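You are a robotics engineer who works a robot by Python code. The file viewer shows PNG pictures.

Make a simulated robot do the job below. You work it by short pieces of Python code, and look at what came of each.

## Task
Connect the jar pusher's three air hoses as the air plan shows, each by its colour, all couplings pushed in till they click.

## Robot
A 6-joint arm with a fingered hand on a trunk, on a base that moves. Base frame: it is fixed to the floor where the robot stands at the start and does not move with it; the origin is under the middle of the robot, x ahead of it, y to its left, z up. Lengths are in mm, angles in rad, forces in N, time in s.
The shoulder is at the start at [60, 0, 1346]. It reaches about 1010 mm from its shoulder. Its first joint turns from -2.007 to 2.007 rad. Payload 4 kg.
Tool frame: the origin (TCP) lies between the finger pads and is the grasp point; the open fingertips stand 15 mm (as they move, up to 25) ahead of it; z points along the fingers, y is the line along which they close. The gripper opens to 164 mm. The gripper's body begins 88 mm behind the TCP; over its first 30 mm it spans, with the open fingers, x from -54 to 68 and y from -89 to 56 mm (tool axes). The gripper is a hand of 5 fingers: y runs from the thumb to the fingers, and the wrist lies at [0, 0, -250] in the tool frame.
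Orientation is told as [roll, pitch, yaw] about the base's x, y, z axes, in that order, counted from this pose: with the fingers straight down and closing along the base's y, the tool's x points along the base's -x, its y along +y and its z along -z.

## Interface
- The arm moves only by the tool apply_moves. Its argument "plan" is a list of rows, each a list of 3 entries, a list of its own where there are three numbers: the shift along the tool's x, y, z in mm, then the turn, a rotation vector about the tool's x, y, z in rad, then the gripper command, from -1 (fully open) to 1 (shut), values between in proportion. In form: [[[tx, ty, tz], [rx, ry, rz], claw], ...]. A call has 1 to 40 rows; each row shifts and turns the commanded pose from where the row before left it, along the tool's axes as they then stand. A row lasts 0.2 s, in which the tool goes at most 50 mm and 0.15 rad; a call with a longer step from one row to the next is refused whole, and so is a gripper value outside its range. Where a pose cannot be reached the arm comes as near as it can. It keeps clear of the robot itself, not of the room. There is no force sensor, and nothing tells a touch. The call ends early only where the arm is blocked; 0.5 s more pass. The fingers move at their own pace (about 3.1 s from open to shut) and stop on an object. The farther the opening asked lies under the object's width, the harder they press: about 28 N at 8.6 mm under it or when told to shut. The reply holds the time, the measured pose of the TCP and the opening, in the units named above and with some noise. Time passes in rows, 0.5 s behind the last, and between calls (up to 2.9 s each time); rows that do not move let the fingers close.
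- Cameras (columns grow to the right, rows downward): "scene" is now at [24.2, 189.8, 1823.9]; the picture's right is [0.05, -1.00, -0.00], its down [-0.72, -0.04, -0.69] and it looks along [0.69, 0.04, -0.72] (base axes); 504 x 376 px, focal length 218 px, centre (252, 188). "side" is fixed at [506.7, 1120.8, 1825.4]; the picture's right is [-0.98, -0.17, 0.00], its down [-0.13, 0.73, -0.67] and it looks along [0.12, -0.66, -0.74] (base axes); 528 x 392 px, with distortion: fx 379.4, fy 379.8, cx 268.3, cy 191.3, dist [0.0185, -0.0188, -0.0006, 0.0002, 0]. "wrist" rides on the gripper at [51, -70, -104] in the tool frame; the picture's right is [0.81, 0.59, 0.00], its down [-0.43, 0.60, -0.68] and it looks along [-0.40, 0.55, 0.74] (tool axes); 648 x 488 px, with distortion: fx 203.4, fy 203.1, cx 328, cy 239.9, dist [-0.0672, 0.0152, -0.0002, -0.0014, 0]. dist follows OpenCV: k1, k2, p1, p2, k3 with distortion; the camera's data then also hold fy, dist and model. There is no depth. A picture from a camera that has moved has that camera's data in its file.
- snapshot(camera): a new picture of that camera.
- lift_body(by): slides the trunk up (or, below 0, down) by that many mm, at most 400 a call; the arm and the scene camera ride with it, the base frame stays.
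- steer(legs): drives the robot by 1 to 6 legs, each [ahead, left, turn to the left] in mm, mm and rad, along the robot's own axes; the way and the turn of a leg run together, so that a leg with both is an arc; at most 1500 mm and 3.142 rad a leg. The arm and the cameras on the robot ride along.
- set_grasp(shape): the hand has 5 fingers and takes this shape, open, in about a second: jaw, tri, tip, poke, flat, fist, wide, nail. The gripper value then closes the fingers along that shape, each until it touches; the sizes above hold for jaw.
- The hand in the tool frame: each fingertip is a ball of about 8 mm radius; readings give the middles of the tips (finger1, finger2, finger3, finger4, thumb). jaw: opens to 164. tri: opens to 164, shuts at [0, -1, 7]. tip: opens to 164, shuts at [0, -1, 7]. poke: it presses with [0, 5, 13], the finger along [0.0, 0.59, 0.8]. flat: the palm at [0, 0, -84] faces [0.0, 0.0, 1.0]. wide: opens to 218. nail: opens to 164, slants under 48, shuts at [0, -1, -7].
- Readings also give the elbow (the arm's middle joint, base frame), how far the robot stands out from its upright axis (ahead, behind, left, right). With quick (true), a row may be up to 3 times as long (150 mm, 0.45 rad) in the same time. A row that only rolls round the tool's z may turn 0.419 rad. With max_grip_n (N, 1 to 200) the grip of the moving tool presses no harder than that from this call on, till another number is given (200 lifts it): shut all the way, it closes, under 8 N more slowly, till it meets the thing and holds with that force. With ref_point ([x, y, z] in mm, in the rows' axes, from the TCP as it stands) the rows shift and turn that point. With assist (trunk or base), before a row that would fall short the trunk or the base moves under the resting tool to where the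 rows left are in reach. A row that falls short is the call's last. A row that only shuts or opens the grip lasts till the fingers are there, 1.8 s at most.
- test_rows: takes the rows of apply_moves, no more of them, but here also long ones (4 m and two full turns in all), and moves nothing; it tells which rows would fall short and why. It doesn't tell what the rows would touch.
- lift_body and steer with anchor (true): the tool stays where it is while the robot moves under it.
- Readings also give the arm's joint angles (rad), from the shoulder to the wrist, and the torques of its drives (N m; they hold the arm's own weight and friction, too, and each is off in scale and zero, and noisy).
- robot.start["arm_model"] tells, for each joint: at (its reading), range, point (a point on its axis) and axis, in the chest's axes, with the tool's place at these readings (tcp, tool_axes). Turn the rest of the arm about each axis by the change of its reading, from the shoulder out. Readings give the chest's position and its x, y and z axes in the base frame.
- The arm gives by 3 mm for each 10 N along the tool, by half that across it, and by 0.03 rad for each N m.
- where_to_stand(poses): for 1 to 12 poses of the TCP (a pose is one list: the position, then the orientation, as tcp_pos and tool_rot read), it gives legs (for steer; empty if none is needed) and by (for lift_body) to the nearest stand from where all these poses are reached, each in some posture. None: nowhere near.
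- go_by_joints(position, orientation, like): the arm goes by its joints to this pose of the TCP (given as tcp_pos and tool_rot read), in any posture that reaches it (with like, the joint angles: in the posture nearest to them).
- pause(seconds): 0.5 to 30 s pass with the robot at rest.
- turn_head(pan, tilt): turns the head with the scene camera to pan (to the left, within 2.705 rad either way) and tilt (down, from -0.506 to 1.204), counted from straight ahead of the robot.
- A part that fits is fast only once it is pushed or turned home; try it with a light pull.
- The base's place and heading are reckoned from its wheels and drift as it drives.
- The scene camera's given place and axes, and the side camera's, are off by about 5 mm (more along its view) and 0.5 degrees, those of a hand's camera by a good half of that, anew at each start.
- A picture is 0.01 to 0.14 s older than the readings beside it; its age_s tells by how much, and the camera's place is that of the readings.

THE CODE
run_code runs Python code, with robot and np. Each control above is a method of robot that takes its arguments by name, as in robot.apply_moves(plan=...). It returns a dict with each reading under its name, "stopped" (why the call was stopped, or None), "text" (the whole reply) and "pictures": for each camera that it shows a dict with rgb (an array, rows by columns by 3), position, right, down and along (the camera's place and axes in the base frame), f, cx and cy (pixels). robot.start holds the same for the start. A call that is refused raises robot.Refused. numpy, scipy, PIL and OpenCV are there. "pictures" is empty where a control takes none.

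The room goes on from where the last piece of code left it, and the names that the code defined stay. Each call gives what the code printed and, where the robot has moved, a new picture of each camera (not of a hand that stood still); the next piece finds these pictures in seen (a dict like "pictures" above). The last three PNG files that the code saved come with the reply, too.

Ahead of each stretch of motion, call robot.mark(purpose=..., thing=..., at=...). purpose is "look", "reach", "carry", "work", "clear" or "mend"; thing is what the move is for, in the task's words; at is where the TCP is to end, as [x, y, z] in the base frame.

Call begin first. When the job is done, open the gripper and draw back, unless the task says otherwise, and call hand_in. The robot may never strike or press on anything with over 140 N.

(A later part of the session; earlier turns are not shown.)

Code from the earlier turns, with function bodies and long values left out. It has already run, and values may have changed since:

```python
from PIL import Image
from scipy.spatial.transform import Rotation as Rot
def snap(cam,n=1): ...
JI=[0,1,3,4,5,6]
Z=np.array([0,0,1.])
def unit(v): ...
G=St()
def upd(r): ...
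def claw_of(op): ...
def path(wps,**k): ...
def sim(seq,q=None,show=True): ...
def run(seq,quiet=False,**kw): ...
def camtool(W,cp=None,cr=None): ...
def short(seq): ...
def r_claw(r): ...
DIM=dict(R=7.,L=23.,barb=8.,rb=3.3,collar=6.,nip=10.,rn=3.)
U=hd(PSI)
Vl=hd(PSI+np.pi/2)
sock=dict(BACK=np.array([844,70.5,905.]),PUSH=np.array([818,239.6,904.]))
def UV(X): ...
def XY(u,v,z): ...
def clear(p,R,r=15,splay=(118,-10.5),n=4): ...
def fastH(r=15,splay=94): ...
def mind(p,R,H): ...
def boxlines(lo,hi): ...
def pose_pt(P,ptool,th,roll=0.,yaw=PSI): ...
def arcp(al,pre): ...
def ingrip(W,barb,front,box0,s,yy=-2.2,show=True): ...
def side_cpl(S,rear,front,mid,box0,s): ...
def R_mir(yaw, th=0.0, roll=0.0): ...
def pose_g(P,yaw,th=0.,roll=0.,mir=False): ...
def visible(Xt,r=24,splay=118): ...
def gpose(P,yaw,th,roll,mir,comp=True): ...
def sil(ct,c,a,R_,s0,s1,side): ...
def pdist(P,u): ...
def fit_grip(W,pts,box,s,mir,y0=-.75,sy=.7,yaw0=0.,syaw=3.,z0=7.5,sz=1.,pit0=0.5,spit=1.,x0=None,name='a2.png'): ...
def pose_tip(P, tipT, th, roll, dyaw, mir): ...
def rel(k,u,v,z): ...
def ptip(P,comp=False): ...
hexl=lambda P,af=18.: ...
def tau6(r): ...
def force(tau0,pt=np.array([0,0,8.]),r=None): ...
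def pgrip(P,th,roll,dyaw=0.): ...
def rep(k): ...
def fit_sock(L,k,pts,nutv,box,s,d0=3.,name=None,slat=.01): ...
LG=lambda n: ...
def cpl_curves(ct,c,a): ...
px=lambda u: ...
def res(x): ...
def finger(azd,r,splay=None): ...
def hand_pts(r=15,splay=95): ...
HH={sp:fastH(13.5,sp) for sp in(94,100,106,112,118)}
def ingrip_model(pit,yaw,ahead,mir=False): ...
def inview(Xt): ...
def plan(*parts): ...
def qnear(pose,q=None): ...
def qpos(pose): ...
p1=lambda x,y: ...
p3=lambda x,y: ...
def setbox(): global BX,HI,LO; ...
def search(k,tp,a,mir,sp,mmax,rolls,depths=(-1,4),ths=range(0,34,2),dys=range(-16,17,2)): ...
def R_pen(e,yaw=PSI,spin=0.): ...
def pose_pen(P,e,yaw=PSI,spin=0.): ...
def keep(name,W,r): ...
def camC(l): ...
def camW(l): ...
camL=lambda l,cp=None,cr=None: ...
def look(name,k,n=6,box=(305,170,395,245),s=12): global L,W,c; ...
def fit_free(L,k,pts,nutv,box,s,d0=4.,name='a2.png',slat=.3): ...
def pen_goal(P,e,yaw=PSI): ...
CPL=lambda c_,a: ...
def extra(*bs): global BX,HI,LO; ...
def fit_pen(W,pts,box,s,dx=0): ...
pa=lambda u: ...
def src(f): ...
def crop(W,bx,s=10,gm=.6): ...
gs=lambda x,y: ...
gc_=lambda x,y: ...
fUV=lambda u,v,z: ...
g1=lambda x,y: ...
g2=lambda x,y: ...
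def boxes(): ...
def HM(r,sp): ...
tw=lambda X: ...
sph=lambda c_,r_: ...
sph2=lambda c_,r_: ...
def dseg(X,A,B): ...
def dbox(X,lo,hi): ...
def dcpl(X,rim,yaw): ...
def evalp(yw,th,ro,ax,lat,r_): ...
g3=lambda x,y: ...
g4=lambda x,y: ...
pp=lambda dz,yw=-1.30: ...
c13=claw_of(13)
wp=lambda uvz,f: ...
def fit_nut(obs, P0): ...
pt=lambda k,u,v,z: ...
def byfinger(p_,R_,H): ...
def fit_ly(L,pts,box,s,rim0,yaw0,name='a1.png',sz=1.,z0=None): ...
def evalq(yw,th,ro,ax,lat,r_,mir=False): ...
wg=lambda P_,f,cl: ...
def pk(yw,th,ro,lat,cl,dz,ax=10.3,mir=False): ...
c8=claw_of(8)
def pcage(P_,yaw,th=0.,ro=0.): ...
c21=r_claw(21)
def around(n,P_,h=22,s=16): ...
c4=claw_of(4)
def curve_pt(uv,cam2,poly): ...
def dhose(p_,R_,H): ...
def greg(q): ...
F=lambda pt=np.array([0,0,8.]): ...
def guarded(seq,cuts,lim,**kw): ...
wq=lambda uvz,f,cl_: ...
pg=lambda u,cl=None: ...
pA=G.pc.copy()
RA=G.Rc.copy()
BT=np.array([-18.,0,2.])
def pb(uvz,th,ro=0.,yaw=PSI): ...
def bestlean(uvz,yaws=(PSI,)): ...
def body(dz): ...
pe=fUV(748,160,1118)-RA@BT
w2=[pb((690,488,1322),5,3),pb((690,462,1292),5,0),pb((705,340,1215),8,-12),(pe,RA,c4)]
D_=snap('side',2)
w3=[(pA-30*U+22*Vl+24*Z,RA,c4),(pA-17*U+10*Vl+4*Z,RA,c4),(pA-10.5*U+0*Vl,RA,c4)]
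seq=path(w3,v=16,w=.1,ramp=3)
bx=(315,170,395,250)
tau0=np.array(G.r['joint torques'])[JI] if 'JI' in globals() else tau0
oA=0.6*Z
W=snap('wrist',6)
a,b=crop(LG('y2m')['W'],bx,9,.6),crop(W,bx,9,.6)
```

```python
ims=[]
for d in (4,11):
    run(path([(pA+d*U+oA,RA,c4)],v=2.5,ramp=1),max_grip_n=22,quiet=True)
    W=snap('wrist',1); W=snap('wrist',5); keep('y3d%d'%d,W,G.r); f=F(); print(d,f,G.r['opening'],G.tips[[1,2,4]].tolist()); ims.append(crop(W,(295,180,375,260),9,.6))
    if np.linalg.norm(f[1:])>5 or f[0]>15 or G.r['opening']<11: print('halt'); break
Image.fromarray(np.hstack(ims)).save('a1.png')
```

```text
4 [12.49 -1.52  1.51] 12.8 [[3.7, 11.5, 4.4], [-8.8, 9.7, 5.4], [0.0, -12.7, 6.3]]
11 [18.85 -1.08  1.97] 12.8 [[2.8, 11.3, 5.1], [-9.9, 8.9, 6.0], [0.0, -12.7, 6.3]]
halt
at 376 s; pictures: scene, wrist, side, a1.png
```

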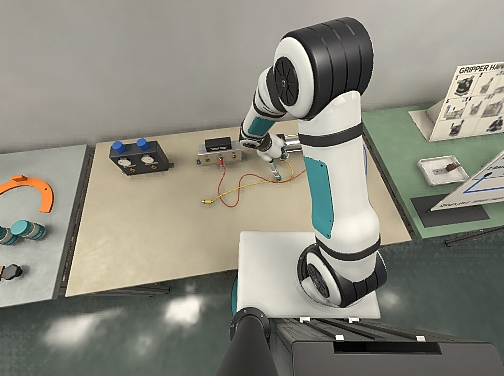

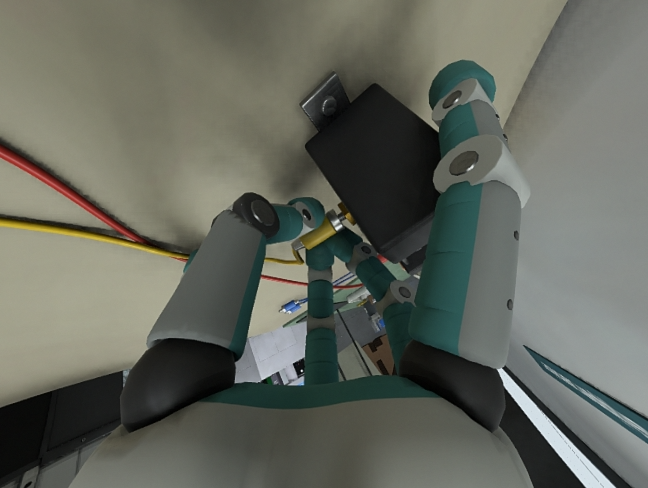

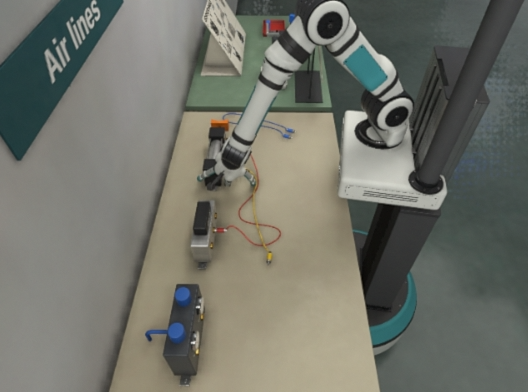

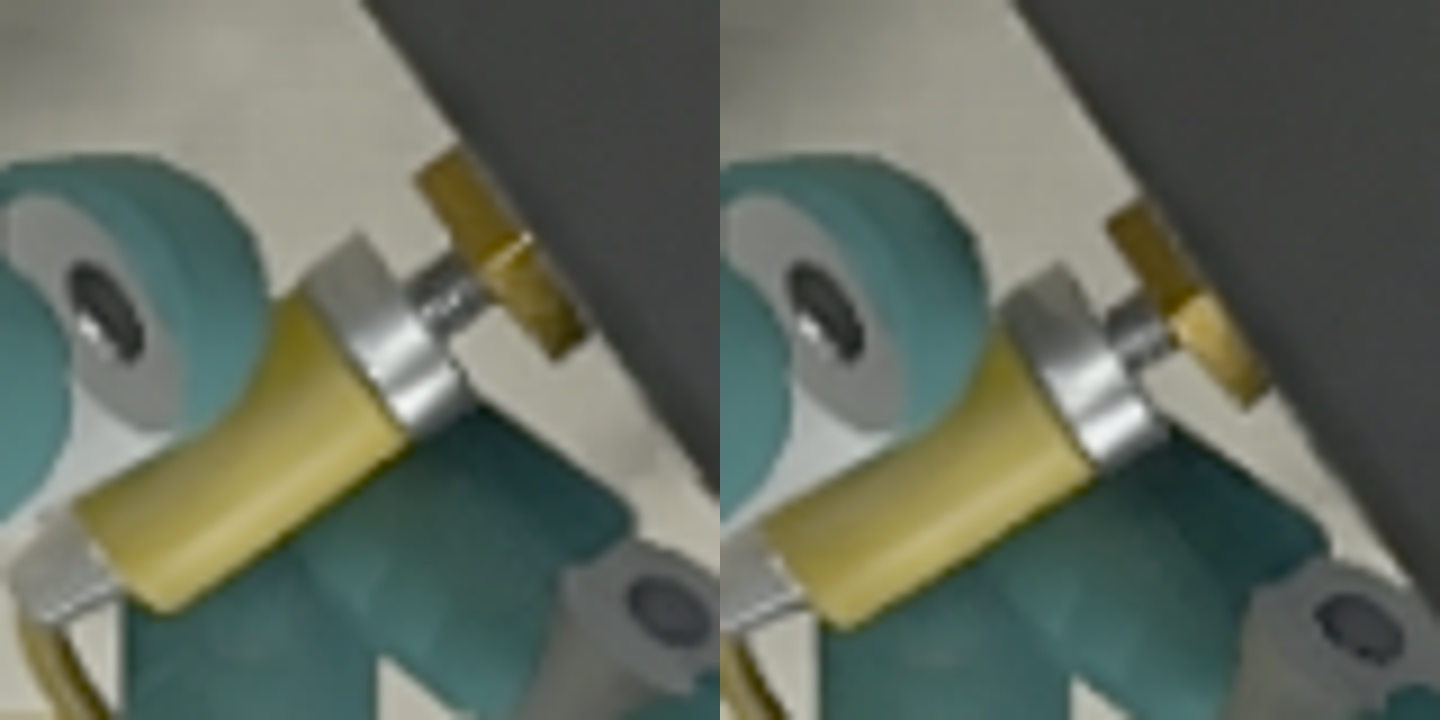

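```python
names=['y1o','y1p','y1q','y1r','y1s','y1t','y2i','y2j','y2k','y2l','y2m','y3d11']
ims=[crop(LG(n)['W'],(285,185,365,265),5,.6) for n in names]
Image.fromarray(np.vstack([np.hstack(ims[:4]),np.hstack(ims[4:8]),np.hstack(ims[8:])])).save('a1.png')
for n in names+['y3c','y3d4']:
    l=LG(n); print(n,l['tips'][[1,2,4]].tolist(),UV(l['pc'])-UV(pA),UV(l['p'])-UV(pA),np.degrees(UV(Rot.from_matrix(l['Rc']@RA.T).as_rotvec())))
Image.fromarray(crop(LG('y3d11')['W'],(280,170,400,290),12,.5)).save('a2.png')
```

```text
y1o [[7.0, 11.5, 5.4], [-8.3, 12.0, 5.8], [0.1, -13.7, 4.7]] [-9.14 -0.61  4.85] [-9.02 -0.09  6.5 ] [-1.8   0.75 -1.63]
y1p [[5.6, 9.7, 5.5], [-9.6, 12.2, 5.1], [0.1, -13.7, 4.7]] [-3.64 -1.61  4.25] [-5.78 -0.1   5.2 ] [-1.8   0.75 -1.63]
y1q [[7.3, 9.7, 4.3], [-8.2, 11.6, 4.3], [0.1, -13.7, 4.7]] [-0.04 -1.61  4.25] [-2.9  -2.99  6.2 ] [-1.8   0.75 -1.63]
y1r [[4.6, 10.4, 3.3], [-7.8, 10.7, 5.0], [0.7, -13.1, 3.3]] [ 4.35 -1.37  3.72] [-1.34 -2.13  4.6 ] [-1.56 -1.46 -1.39]
y1s [[5.2, 10.3, 2.9], [-7.8, 10.7, 5.0], [0.7, -13.1, 3.3]] [11.35 -1.07  3.72] [ 3.49 -1.69  5.7 ] [-1.56 -1.46 -1.39]
y1t [[6.7, 9.1, 3.7], [-5.8, 11.5, 4.3], [0.7, -13.1, 3.3]] [-3.65 -1.07  3.72] [ 1.48 -1.57  6.7 ] [-1.56 -1.46 -1.39]
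y2i [[7.2, 8.7, 7.8], [-6.8, 7.4, 6.4], [-0.1, -10.4, 7.1]] [  40.72 -106.36   56.05] [  40.94 -106.64   59.5 ] [ 42.3   -9.07 -43.2 ]
y2j [[5.5, 8.3, 6.4], [-6.4, 7.7, 6.4], [-0.7, -9.4, 5.4]] [ 133.01 -230.56   49.28] [ 133.09 -231.81   51.6 ] [ 59.48 -15.72 -70.63]
y2k [[12.7, 17.1, 7.6], [-12.6, 17.7, 6.1], [-0.2, -20.4, 5.9]] [-10.4   13.92  28.22] [-10.72  13.96  30.3 ] [0. 0. 0.]
y2l [[6.0, 10.8, 6.1], [-7.2, 11.9, 6.0], [0.8, -11.6, 5.9]] [-0.41  2.36  3.97] [-0.12  2.33  7.1 ] [0. 0. 0.]
y2m [[6.9, 12.7, 5.8], [-7.0, 11.3, 5.7], [-0.2, -12.9, 5.0]] [0. 0. 0.] [ 2.76 -1.17  2.2 ] [0. 0. 0.]
y3d11 [[2.8, 11.3, 5.1], [-9.9, 8.9, 6.0], [0.0, -12.7, 6.3]] [11.   0.   0.6] [3.18 0.79 3.6 ] [0. 0. 0.]
y3c [[5.1, 10.7, 5.7], [-6.8, 10.0, 5.8], [-0.2, -12.9, 5.0]] [-3.   0.   0.6] [-4.13  1.96  3.9 ] [0. 0. 0.]
y3d4 [[3.7, 11.5, 4.4], [-8.8, 9.7, 5.4], [0.0, -12.7, 6.3]] [ 4.  -0.   0.6] [-0.46  1.48  4.1 ] [0. 0. 0.]
at 376 s; pictures: a1.png, a2.png
```

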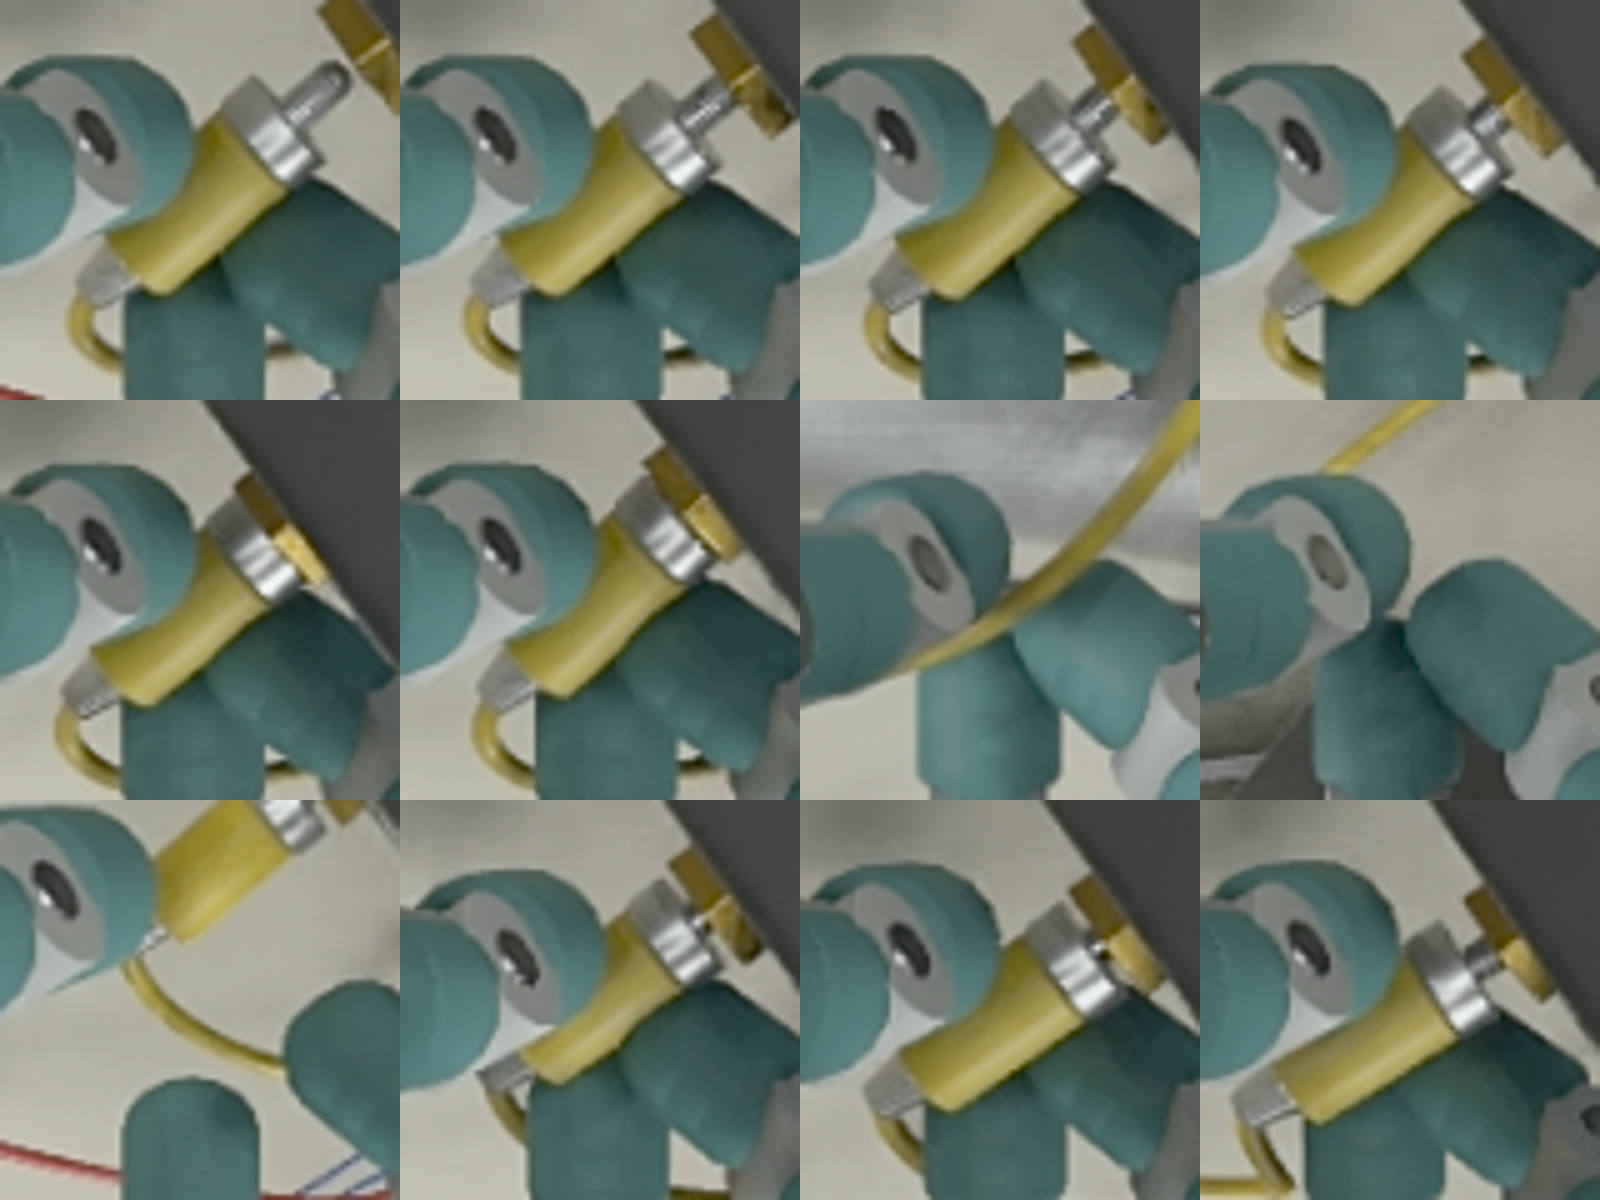

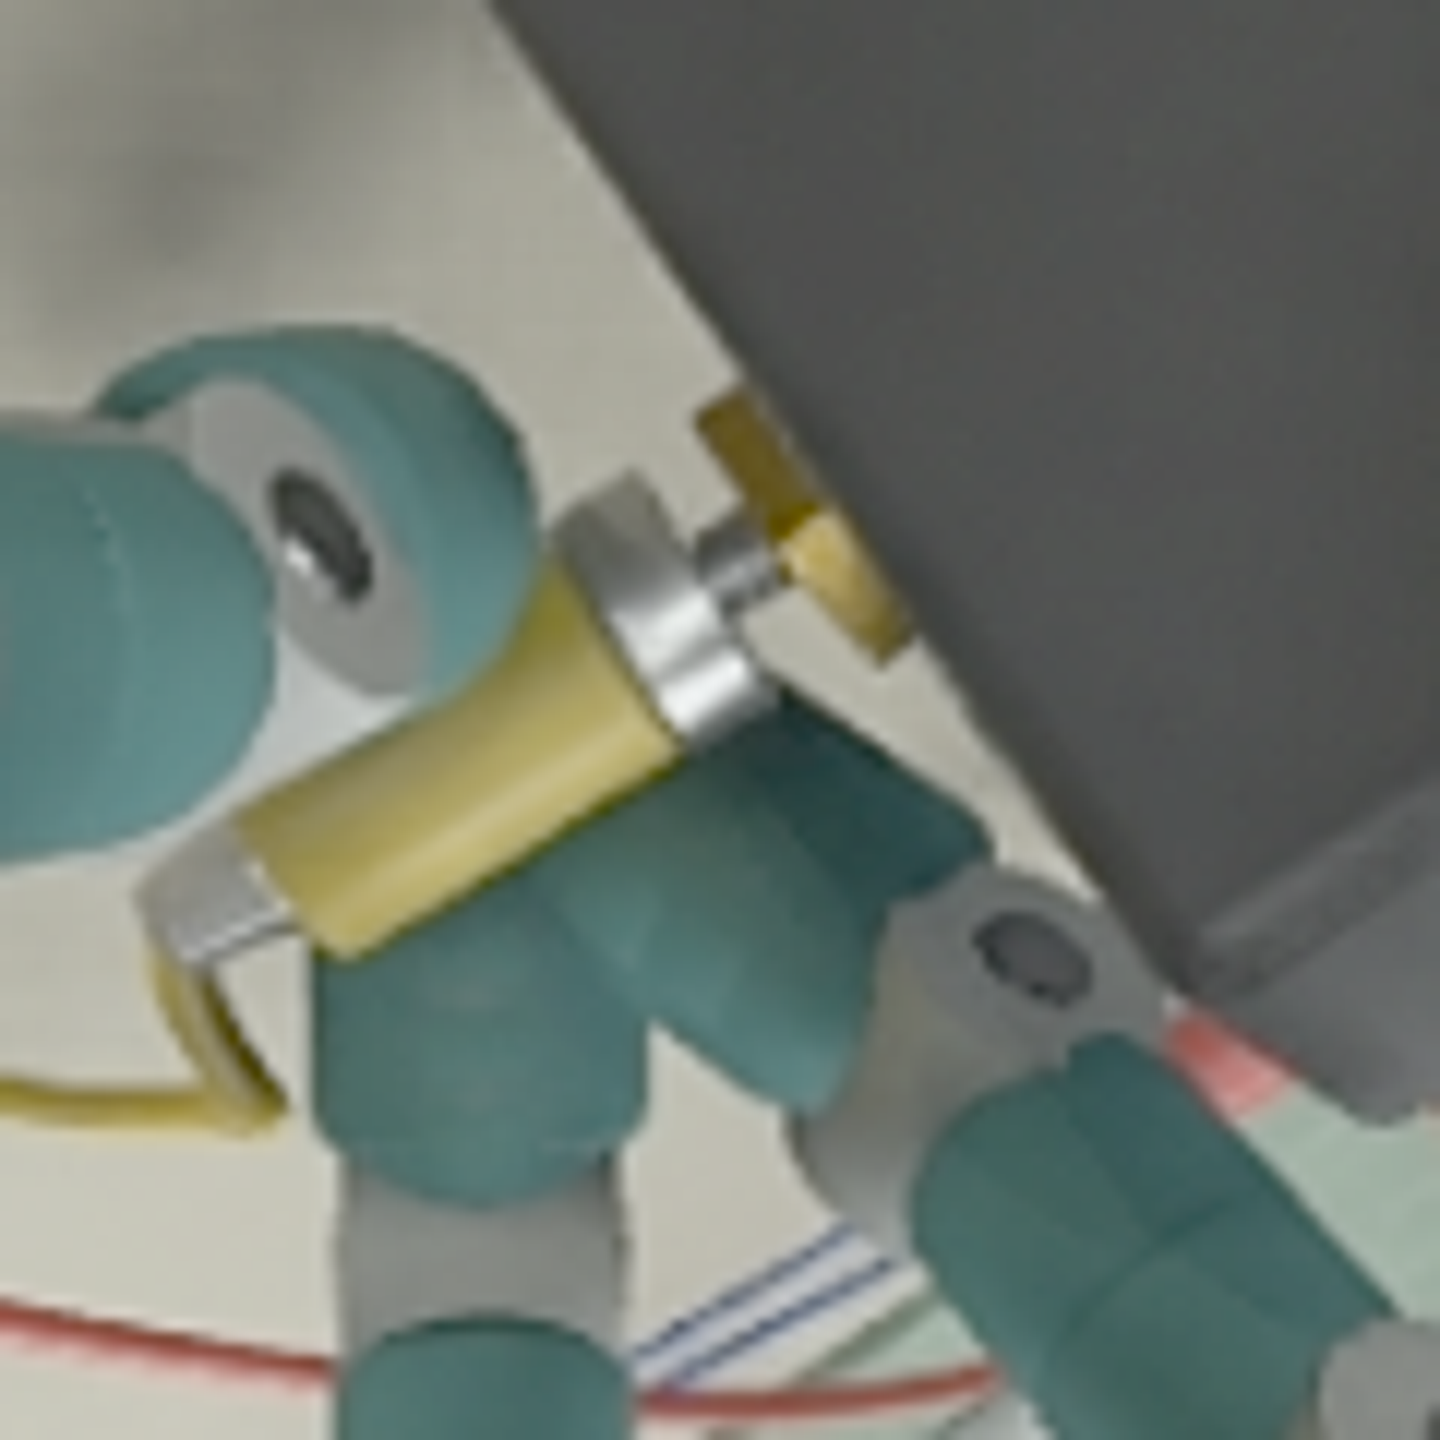

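```python
W=snap('wrist',10); keep('y3e',W,G.r)
bx=(288,196,360,256)
ims=[crop(LG(n)['W'],bx,11,.6) for n in ['y1s','y2m','y3c','y3e']]
Image.fromarray(np.vstack([np.hstack(ims[:2]),np.hstack(ims[2:])])).save('a1.png')
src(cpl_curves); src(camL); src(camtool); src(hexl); print(DIM)
l=LG('y3e'); cam=camL(l); d=sock['PUSH']-cam['position']; print(UV(d),UV(unit(d)))
print(F(), force(tau0))
```

```text
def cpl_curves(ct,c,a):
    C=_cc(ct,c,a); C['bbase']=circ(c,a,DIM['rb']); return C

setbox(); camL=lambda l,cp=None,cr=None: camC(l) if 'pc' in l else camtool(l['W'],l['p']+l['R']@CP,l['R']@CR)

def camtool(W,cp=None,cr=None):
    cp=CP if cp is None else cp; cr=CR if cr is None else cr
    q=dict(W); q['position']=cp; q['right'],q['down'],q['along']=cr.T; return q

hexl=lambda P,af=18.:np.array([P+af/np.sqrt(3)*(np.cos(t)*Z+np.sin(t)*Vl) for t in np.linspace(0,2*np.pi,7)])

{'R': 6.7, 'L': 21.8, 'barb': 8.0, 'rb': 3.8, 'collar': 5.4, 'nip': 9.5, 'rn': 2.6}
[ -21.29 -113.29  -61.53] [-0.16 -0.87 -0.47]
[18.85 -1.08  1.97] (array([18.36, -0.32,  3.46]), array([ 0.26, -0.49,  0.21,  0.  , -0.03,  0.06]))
at 376 s; pictures: a1.png
```

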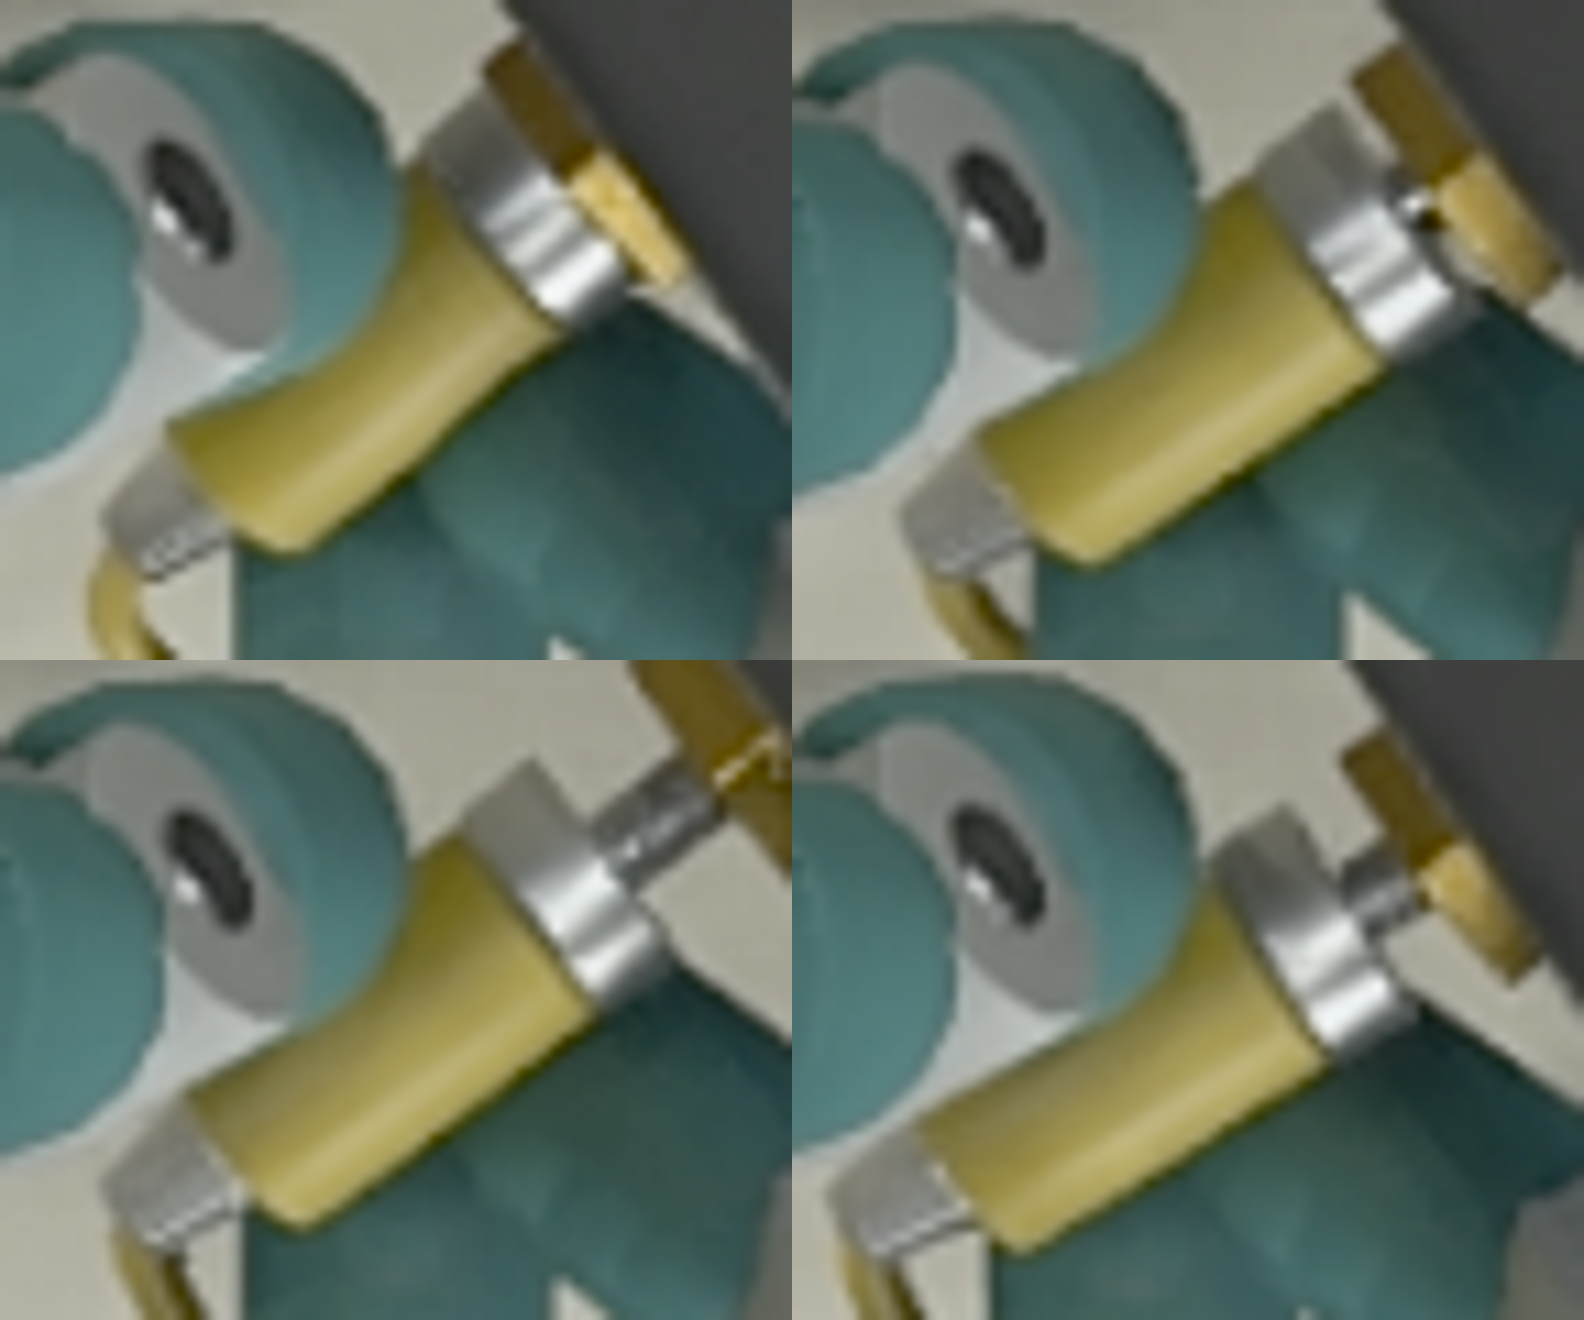

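```python
R1_=LG('y1r')['Rc'].copy(); pB=pA-1.8*Vl+2.2*Z
robot.mark(purpose='mend',thing='yellow coupling in pusher port PUSH',at=(pB-3*U).tolist())
run(path([(pB+2.0*U,R1_,c4)],v=3,ramp=1),max_grip_n=22)
W=snap('wrist',1); W=snap('wrist',6); keep('y3f',W,G.r); print(F())
ims=[crop(LG(n)['W'],bx,11,.6) for n in ['y1q','y1r','y3e','y3f']]
Image.fromarray(np.vstack([np.hstack(ims[:2]),np.hstack(ims[2:])])).save('a1.png')
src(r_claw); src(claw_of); print(c21,c13,c8,c4)
```

```text
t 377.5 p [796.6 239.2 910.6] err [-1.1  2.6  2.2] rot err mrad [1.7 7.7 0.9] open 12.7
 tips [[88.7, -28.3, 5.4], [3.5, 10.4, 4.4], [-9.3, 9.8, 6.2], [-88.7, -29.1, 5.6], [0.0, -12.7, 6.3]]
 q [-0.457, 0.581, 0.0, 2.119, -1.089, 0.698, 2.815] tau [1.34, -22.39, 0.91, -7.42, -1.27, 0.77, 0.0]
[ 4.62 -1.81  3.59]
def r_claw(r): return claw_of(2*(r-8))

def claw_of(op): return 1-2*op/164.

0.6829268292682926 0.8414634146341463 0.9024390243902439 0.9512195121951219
at 377 s; pictures: scene, wrist, side, a1.png
```

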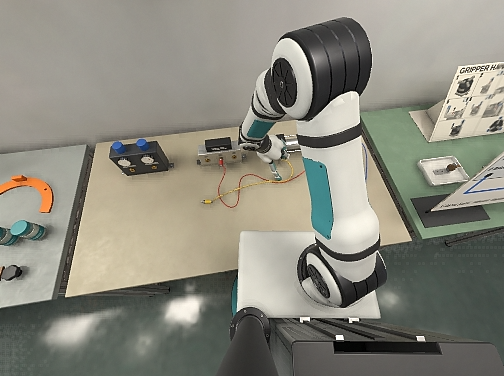

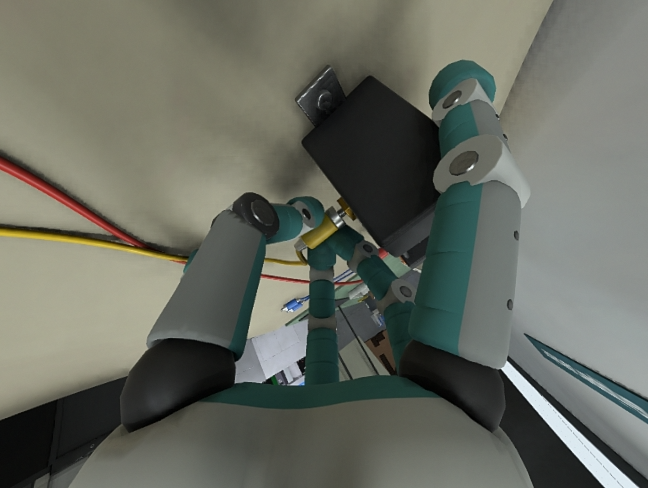

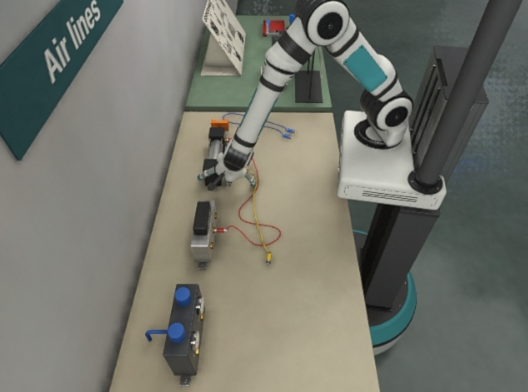

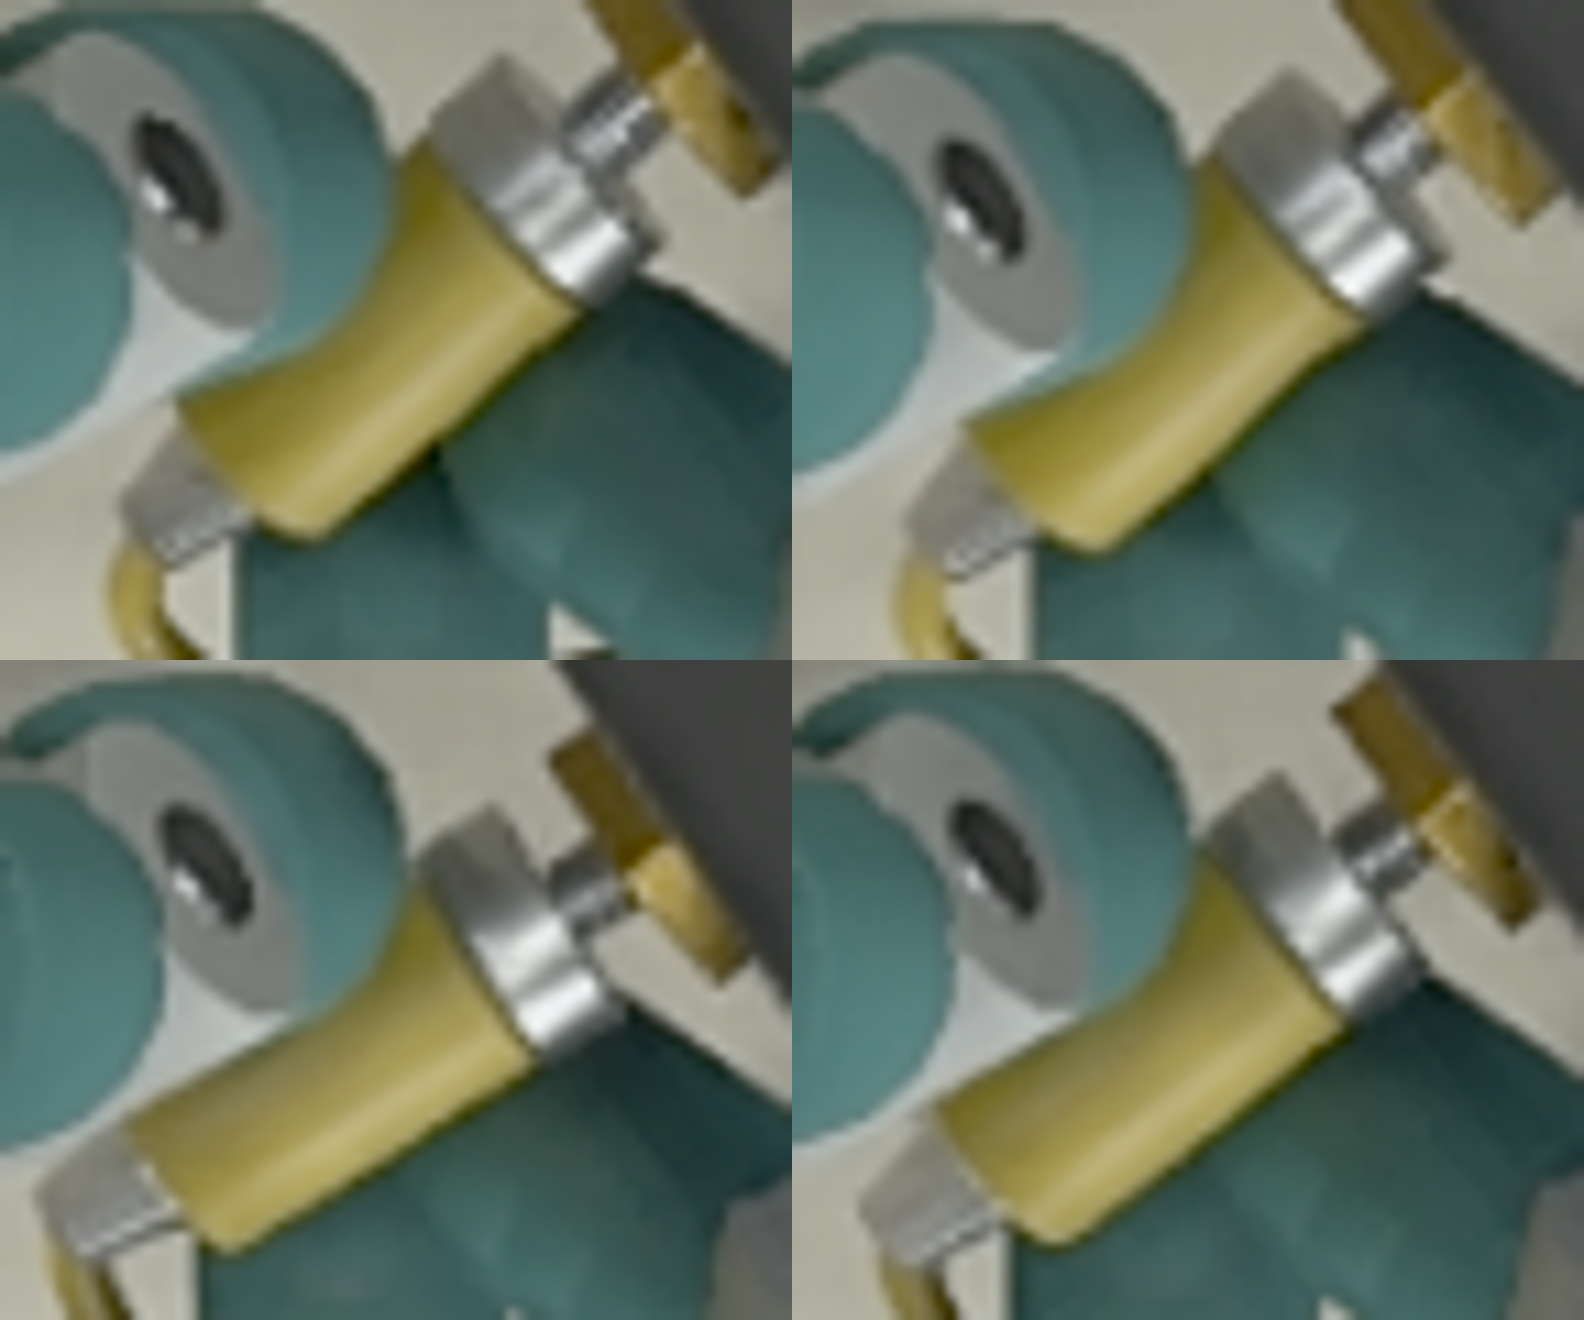

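```python
c17=r_claw(17.5)
seq=[(pB-0.5*U,R1_,c4),(pB-1.5*U,R1_,c17),(pB-2.3*U,R1_,c17),(pB-3.4*U,R1_,c17),(pB-4.2*U,R1_,c17)]
run(seq,max_grip_n=22)
W=snap('wrist',1); W=snap('wrist',6); keep('y3g',W,G.r); print(F())
bx2=(296,184,368,244)
ims=[crop(LG(n)['W'],bx2,11,.6) for n in ['y1q','y1r','y3f','y3g']]
Image.fromarray(np.vstack([np.hstack(ims[:2]),np.hstack(ims[2:])])).save('a1.png')
```

```text
t 378.6 p [793.7 237.3 912.4] err [2.2 1.7 4. ] rot err mrad [-1.7  0.8  0.8] open 18.9
 tips [[88.7, -28.3, 5.4], [4.8, 13.5, 5.1], [-10.6, 12.6, 4.3], [-88.7, -29.1, 5.6], [-0.5, -17.6, 6.1]]
 q [-0.461, 0.571, 0.0, 2.135, -1.1, 0.698, 2.833] tau [0.34, -19.87, 0.99, -3.4, -0.21, 0.67, -0.15]
[-1.52  0.14  1.22]
at 379 s; pictures: scene, wrist, side, a1.png
```

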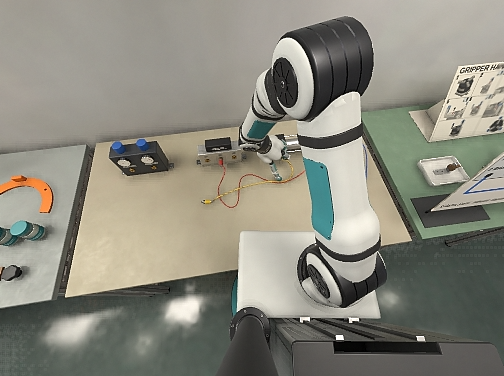

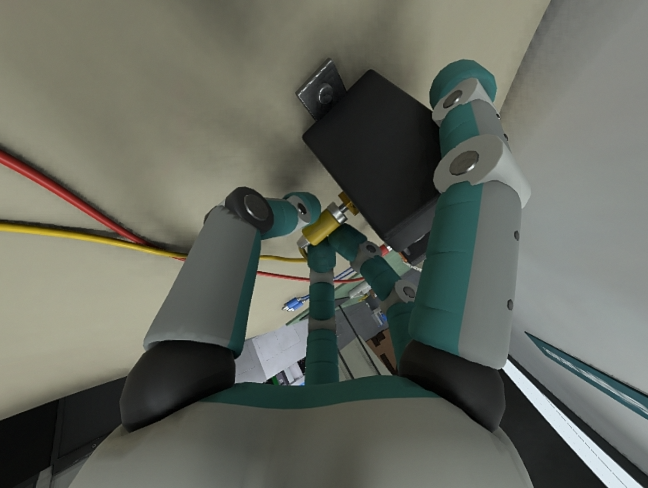

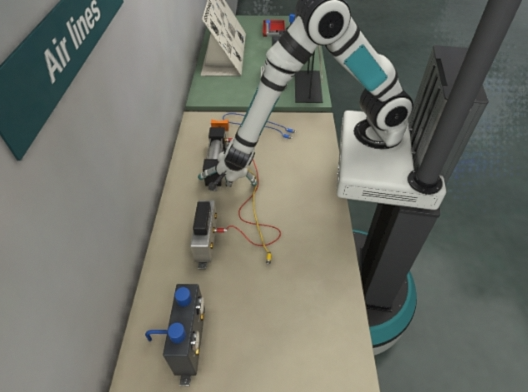

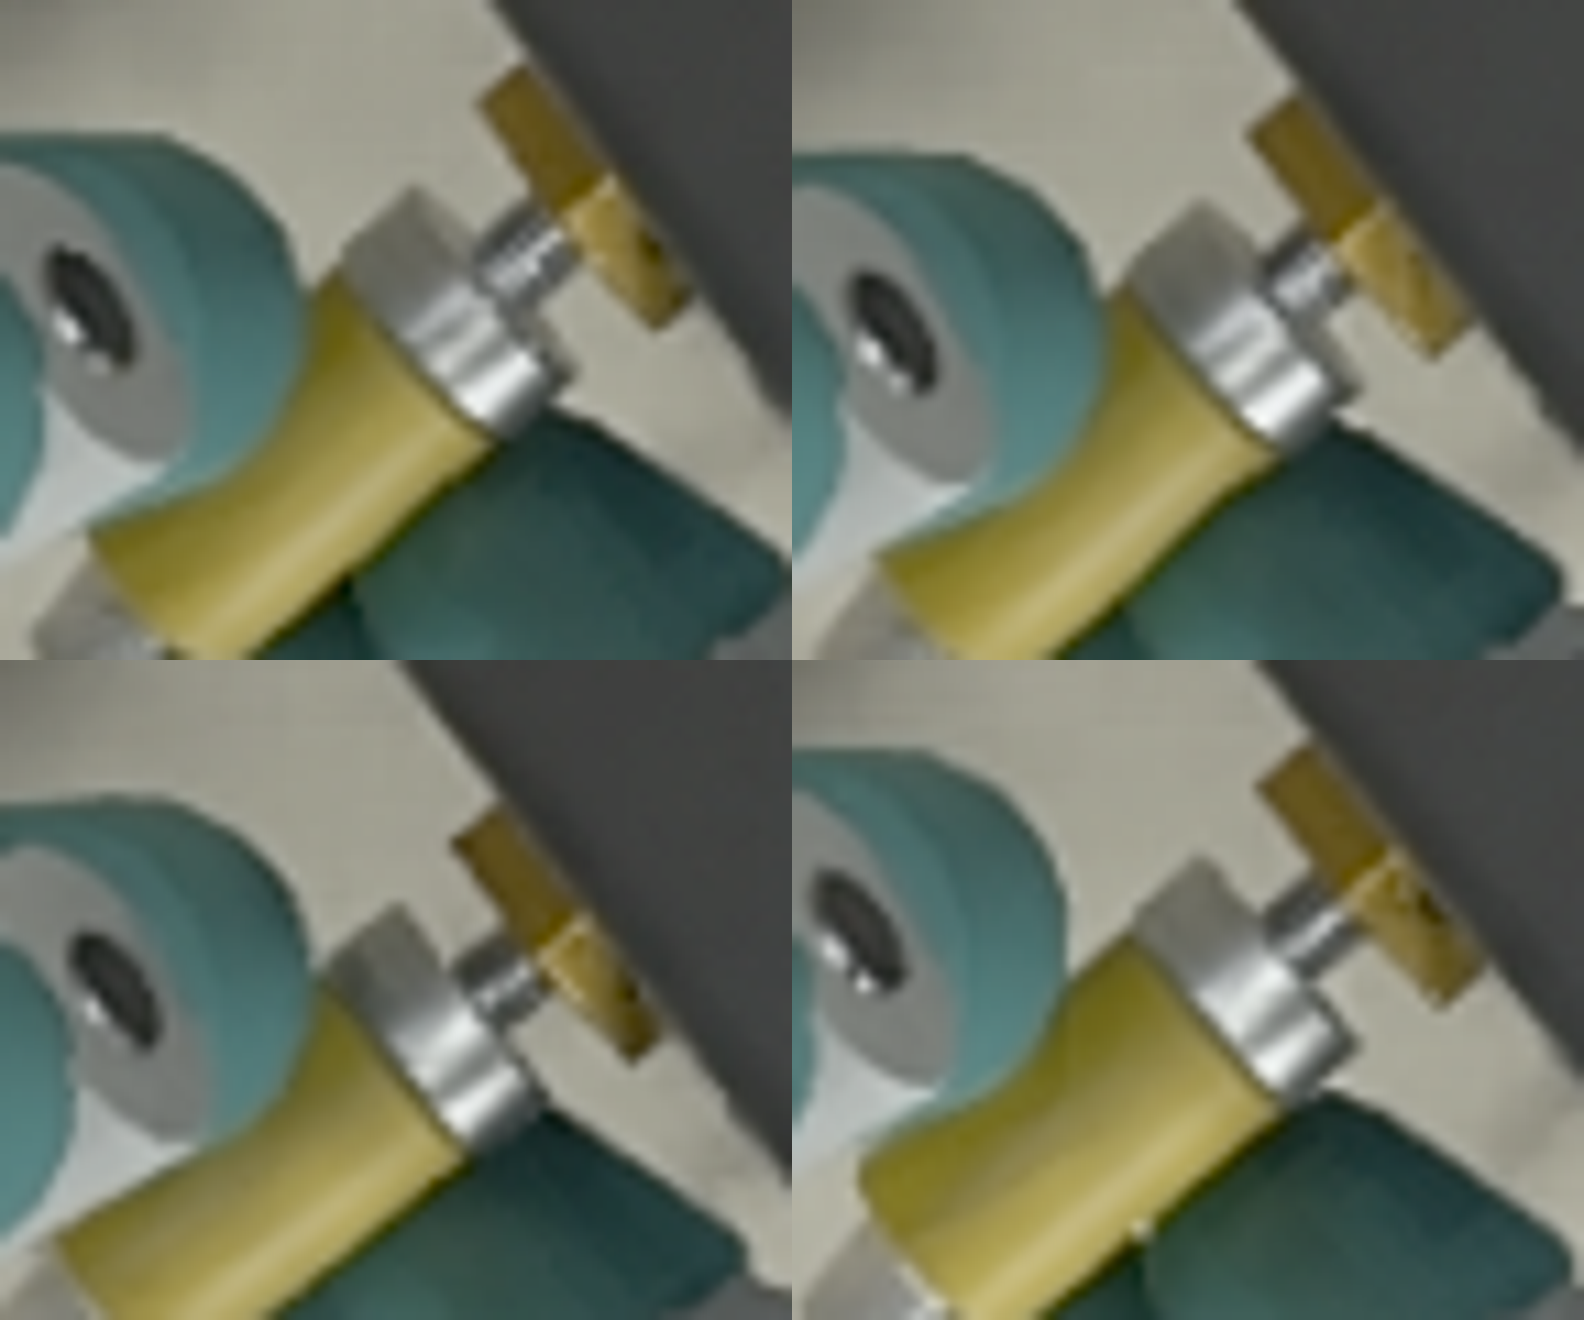

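```python
seq=[(pB-5.4*U,R1_,c17),(pB-6.4*U,R1_,c17),(pB-6.4*U,R1_,c13),(pB-6.0*U,R1_,c8),(pB-5.0*U,R1_,c8)]
run(seq,max_grip_n=10)
W=snap('wrist',1); W=snap('wrist',6); keep('y3h',W,G.r); print(F())
bx2=(290,188,366,252)
ims=[crop(LG(n)['W'],bx2,10,.6) for n in ['y1q','y1r','y3g','y3h']]
Image.fromarray(np.vstack([np.hstack(ims[:2]),np.hstack(ims[2:])])).save('a1.png')
```

```text
t 380.4 p [790.3 236.7 913. ] err [-0.4  1.3  4.6] rot err mrad [-1.9  1.8 -1.2] open 15.8
 tips [[95.6, -31.1, 2.6], [6.5, 10.9, 6.1], [-8.6, 10.1, 5.3], [-97.0, -31.0, 1.9], [-0.1, -13.9, 6.5]]
 q [-0.461, 0.569, 0.0, 2.138, -1.098, 0.698, 2.834] tau [0.84, -20.2, 0.97, -5.92, -0.8, 0.13, -0.22]
[ 3.56 -0.56 -0.75]
at 380 s; pictures: scene, wrist, side, a1.png
```

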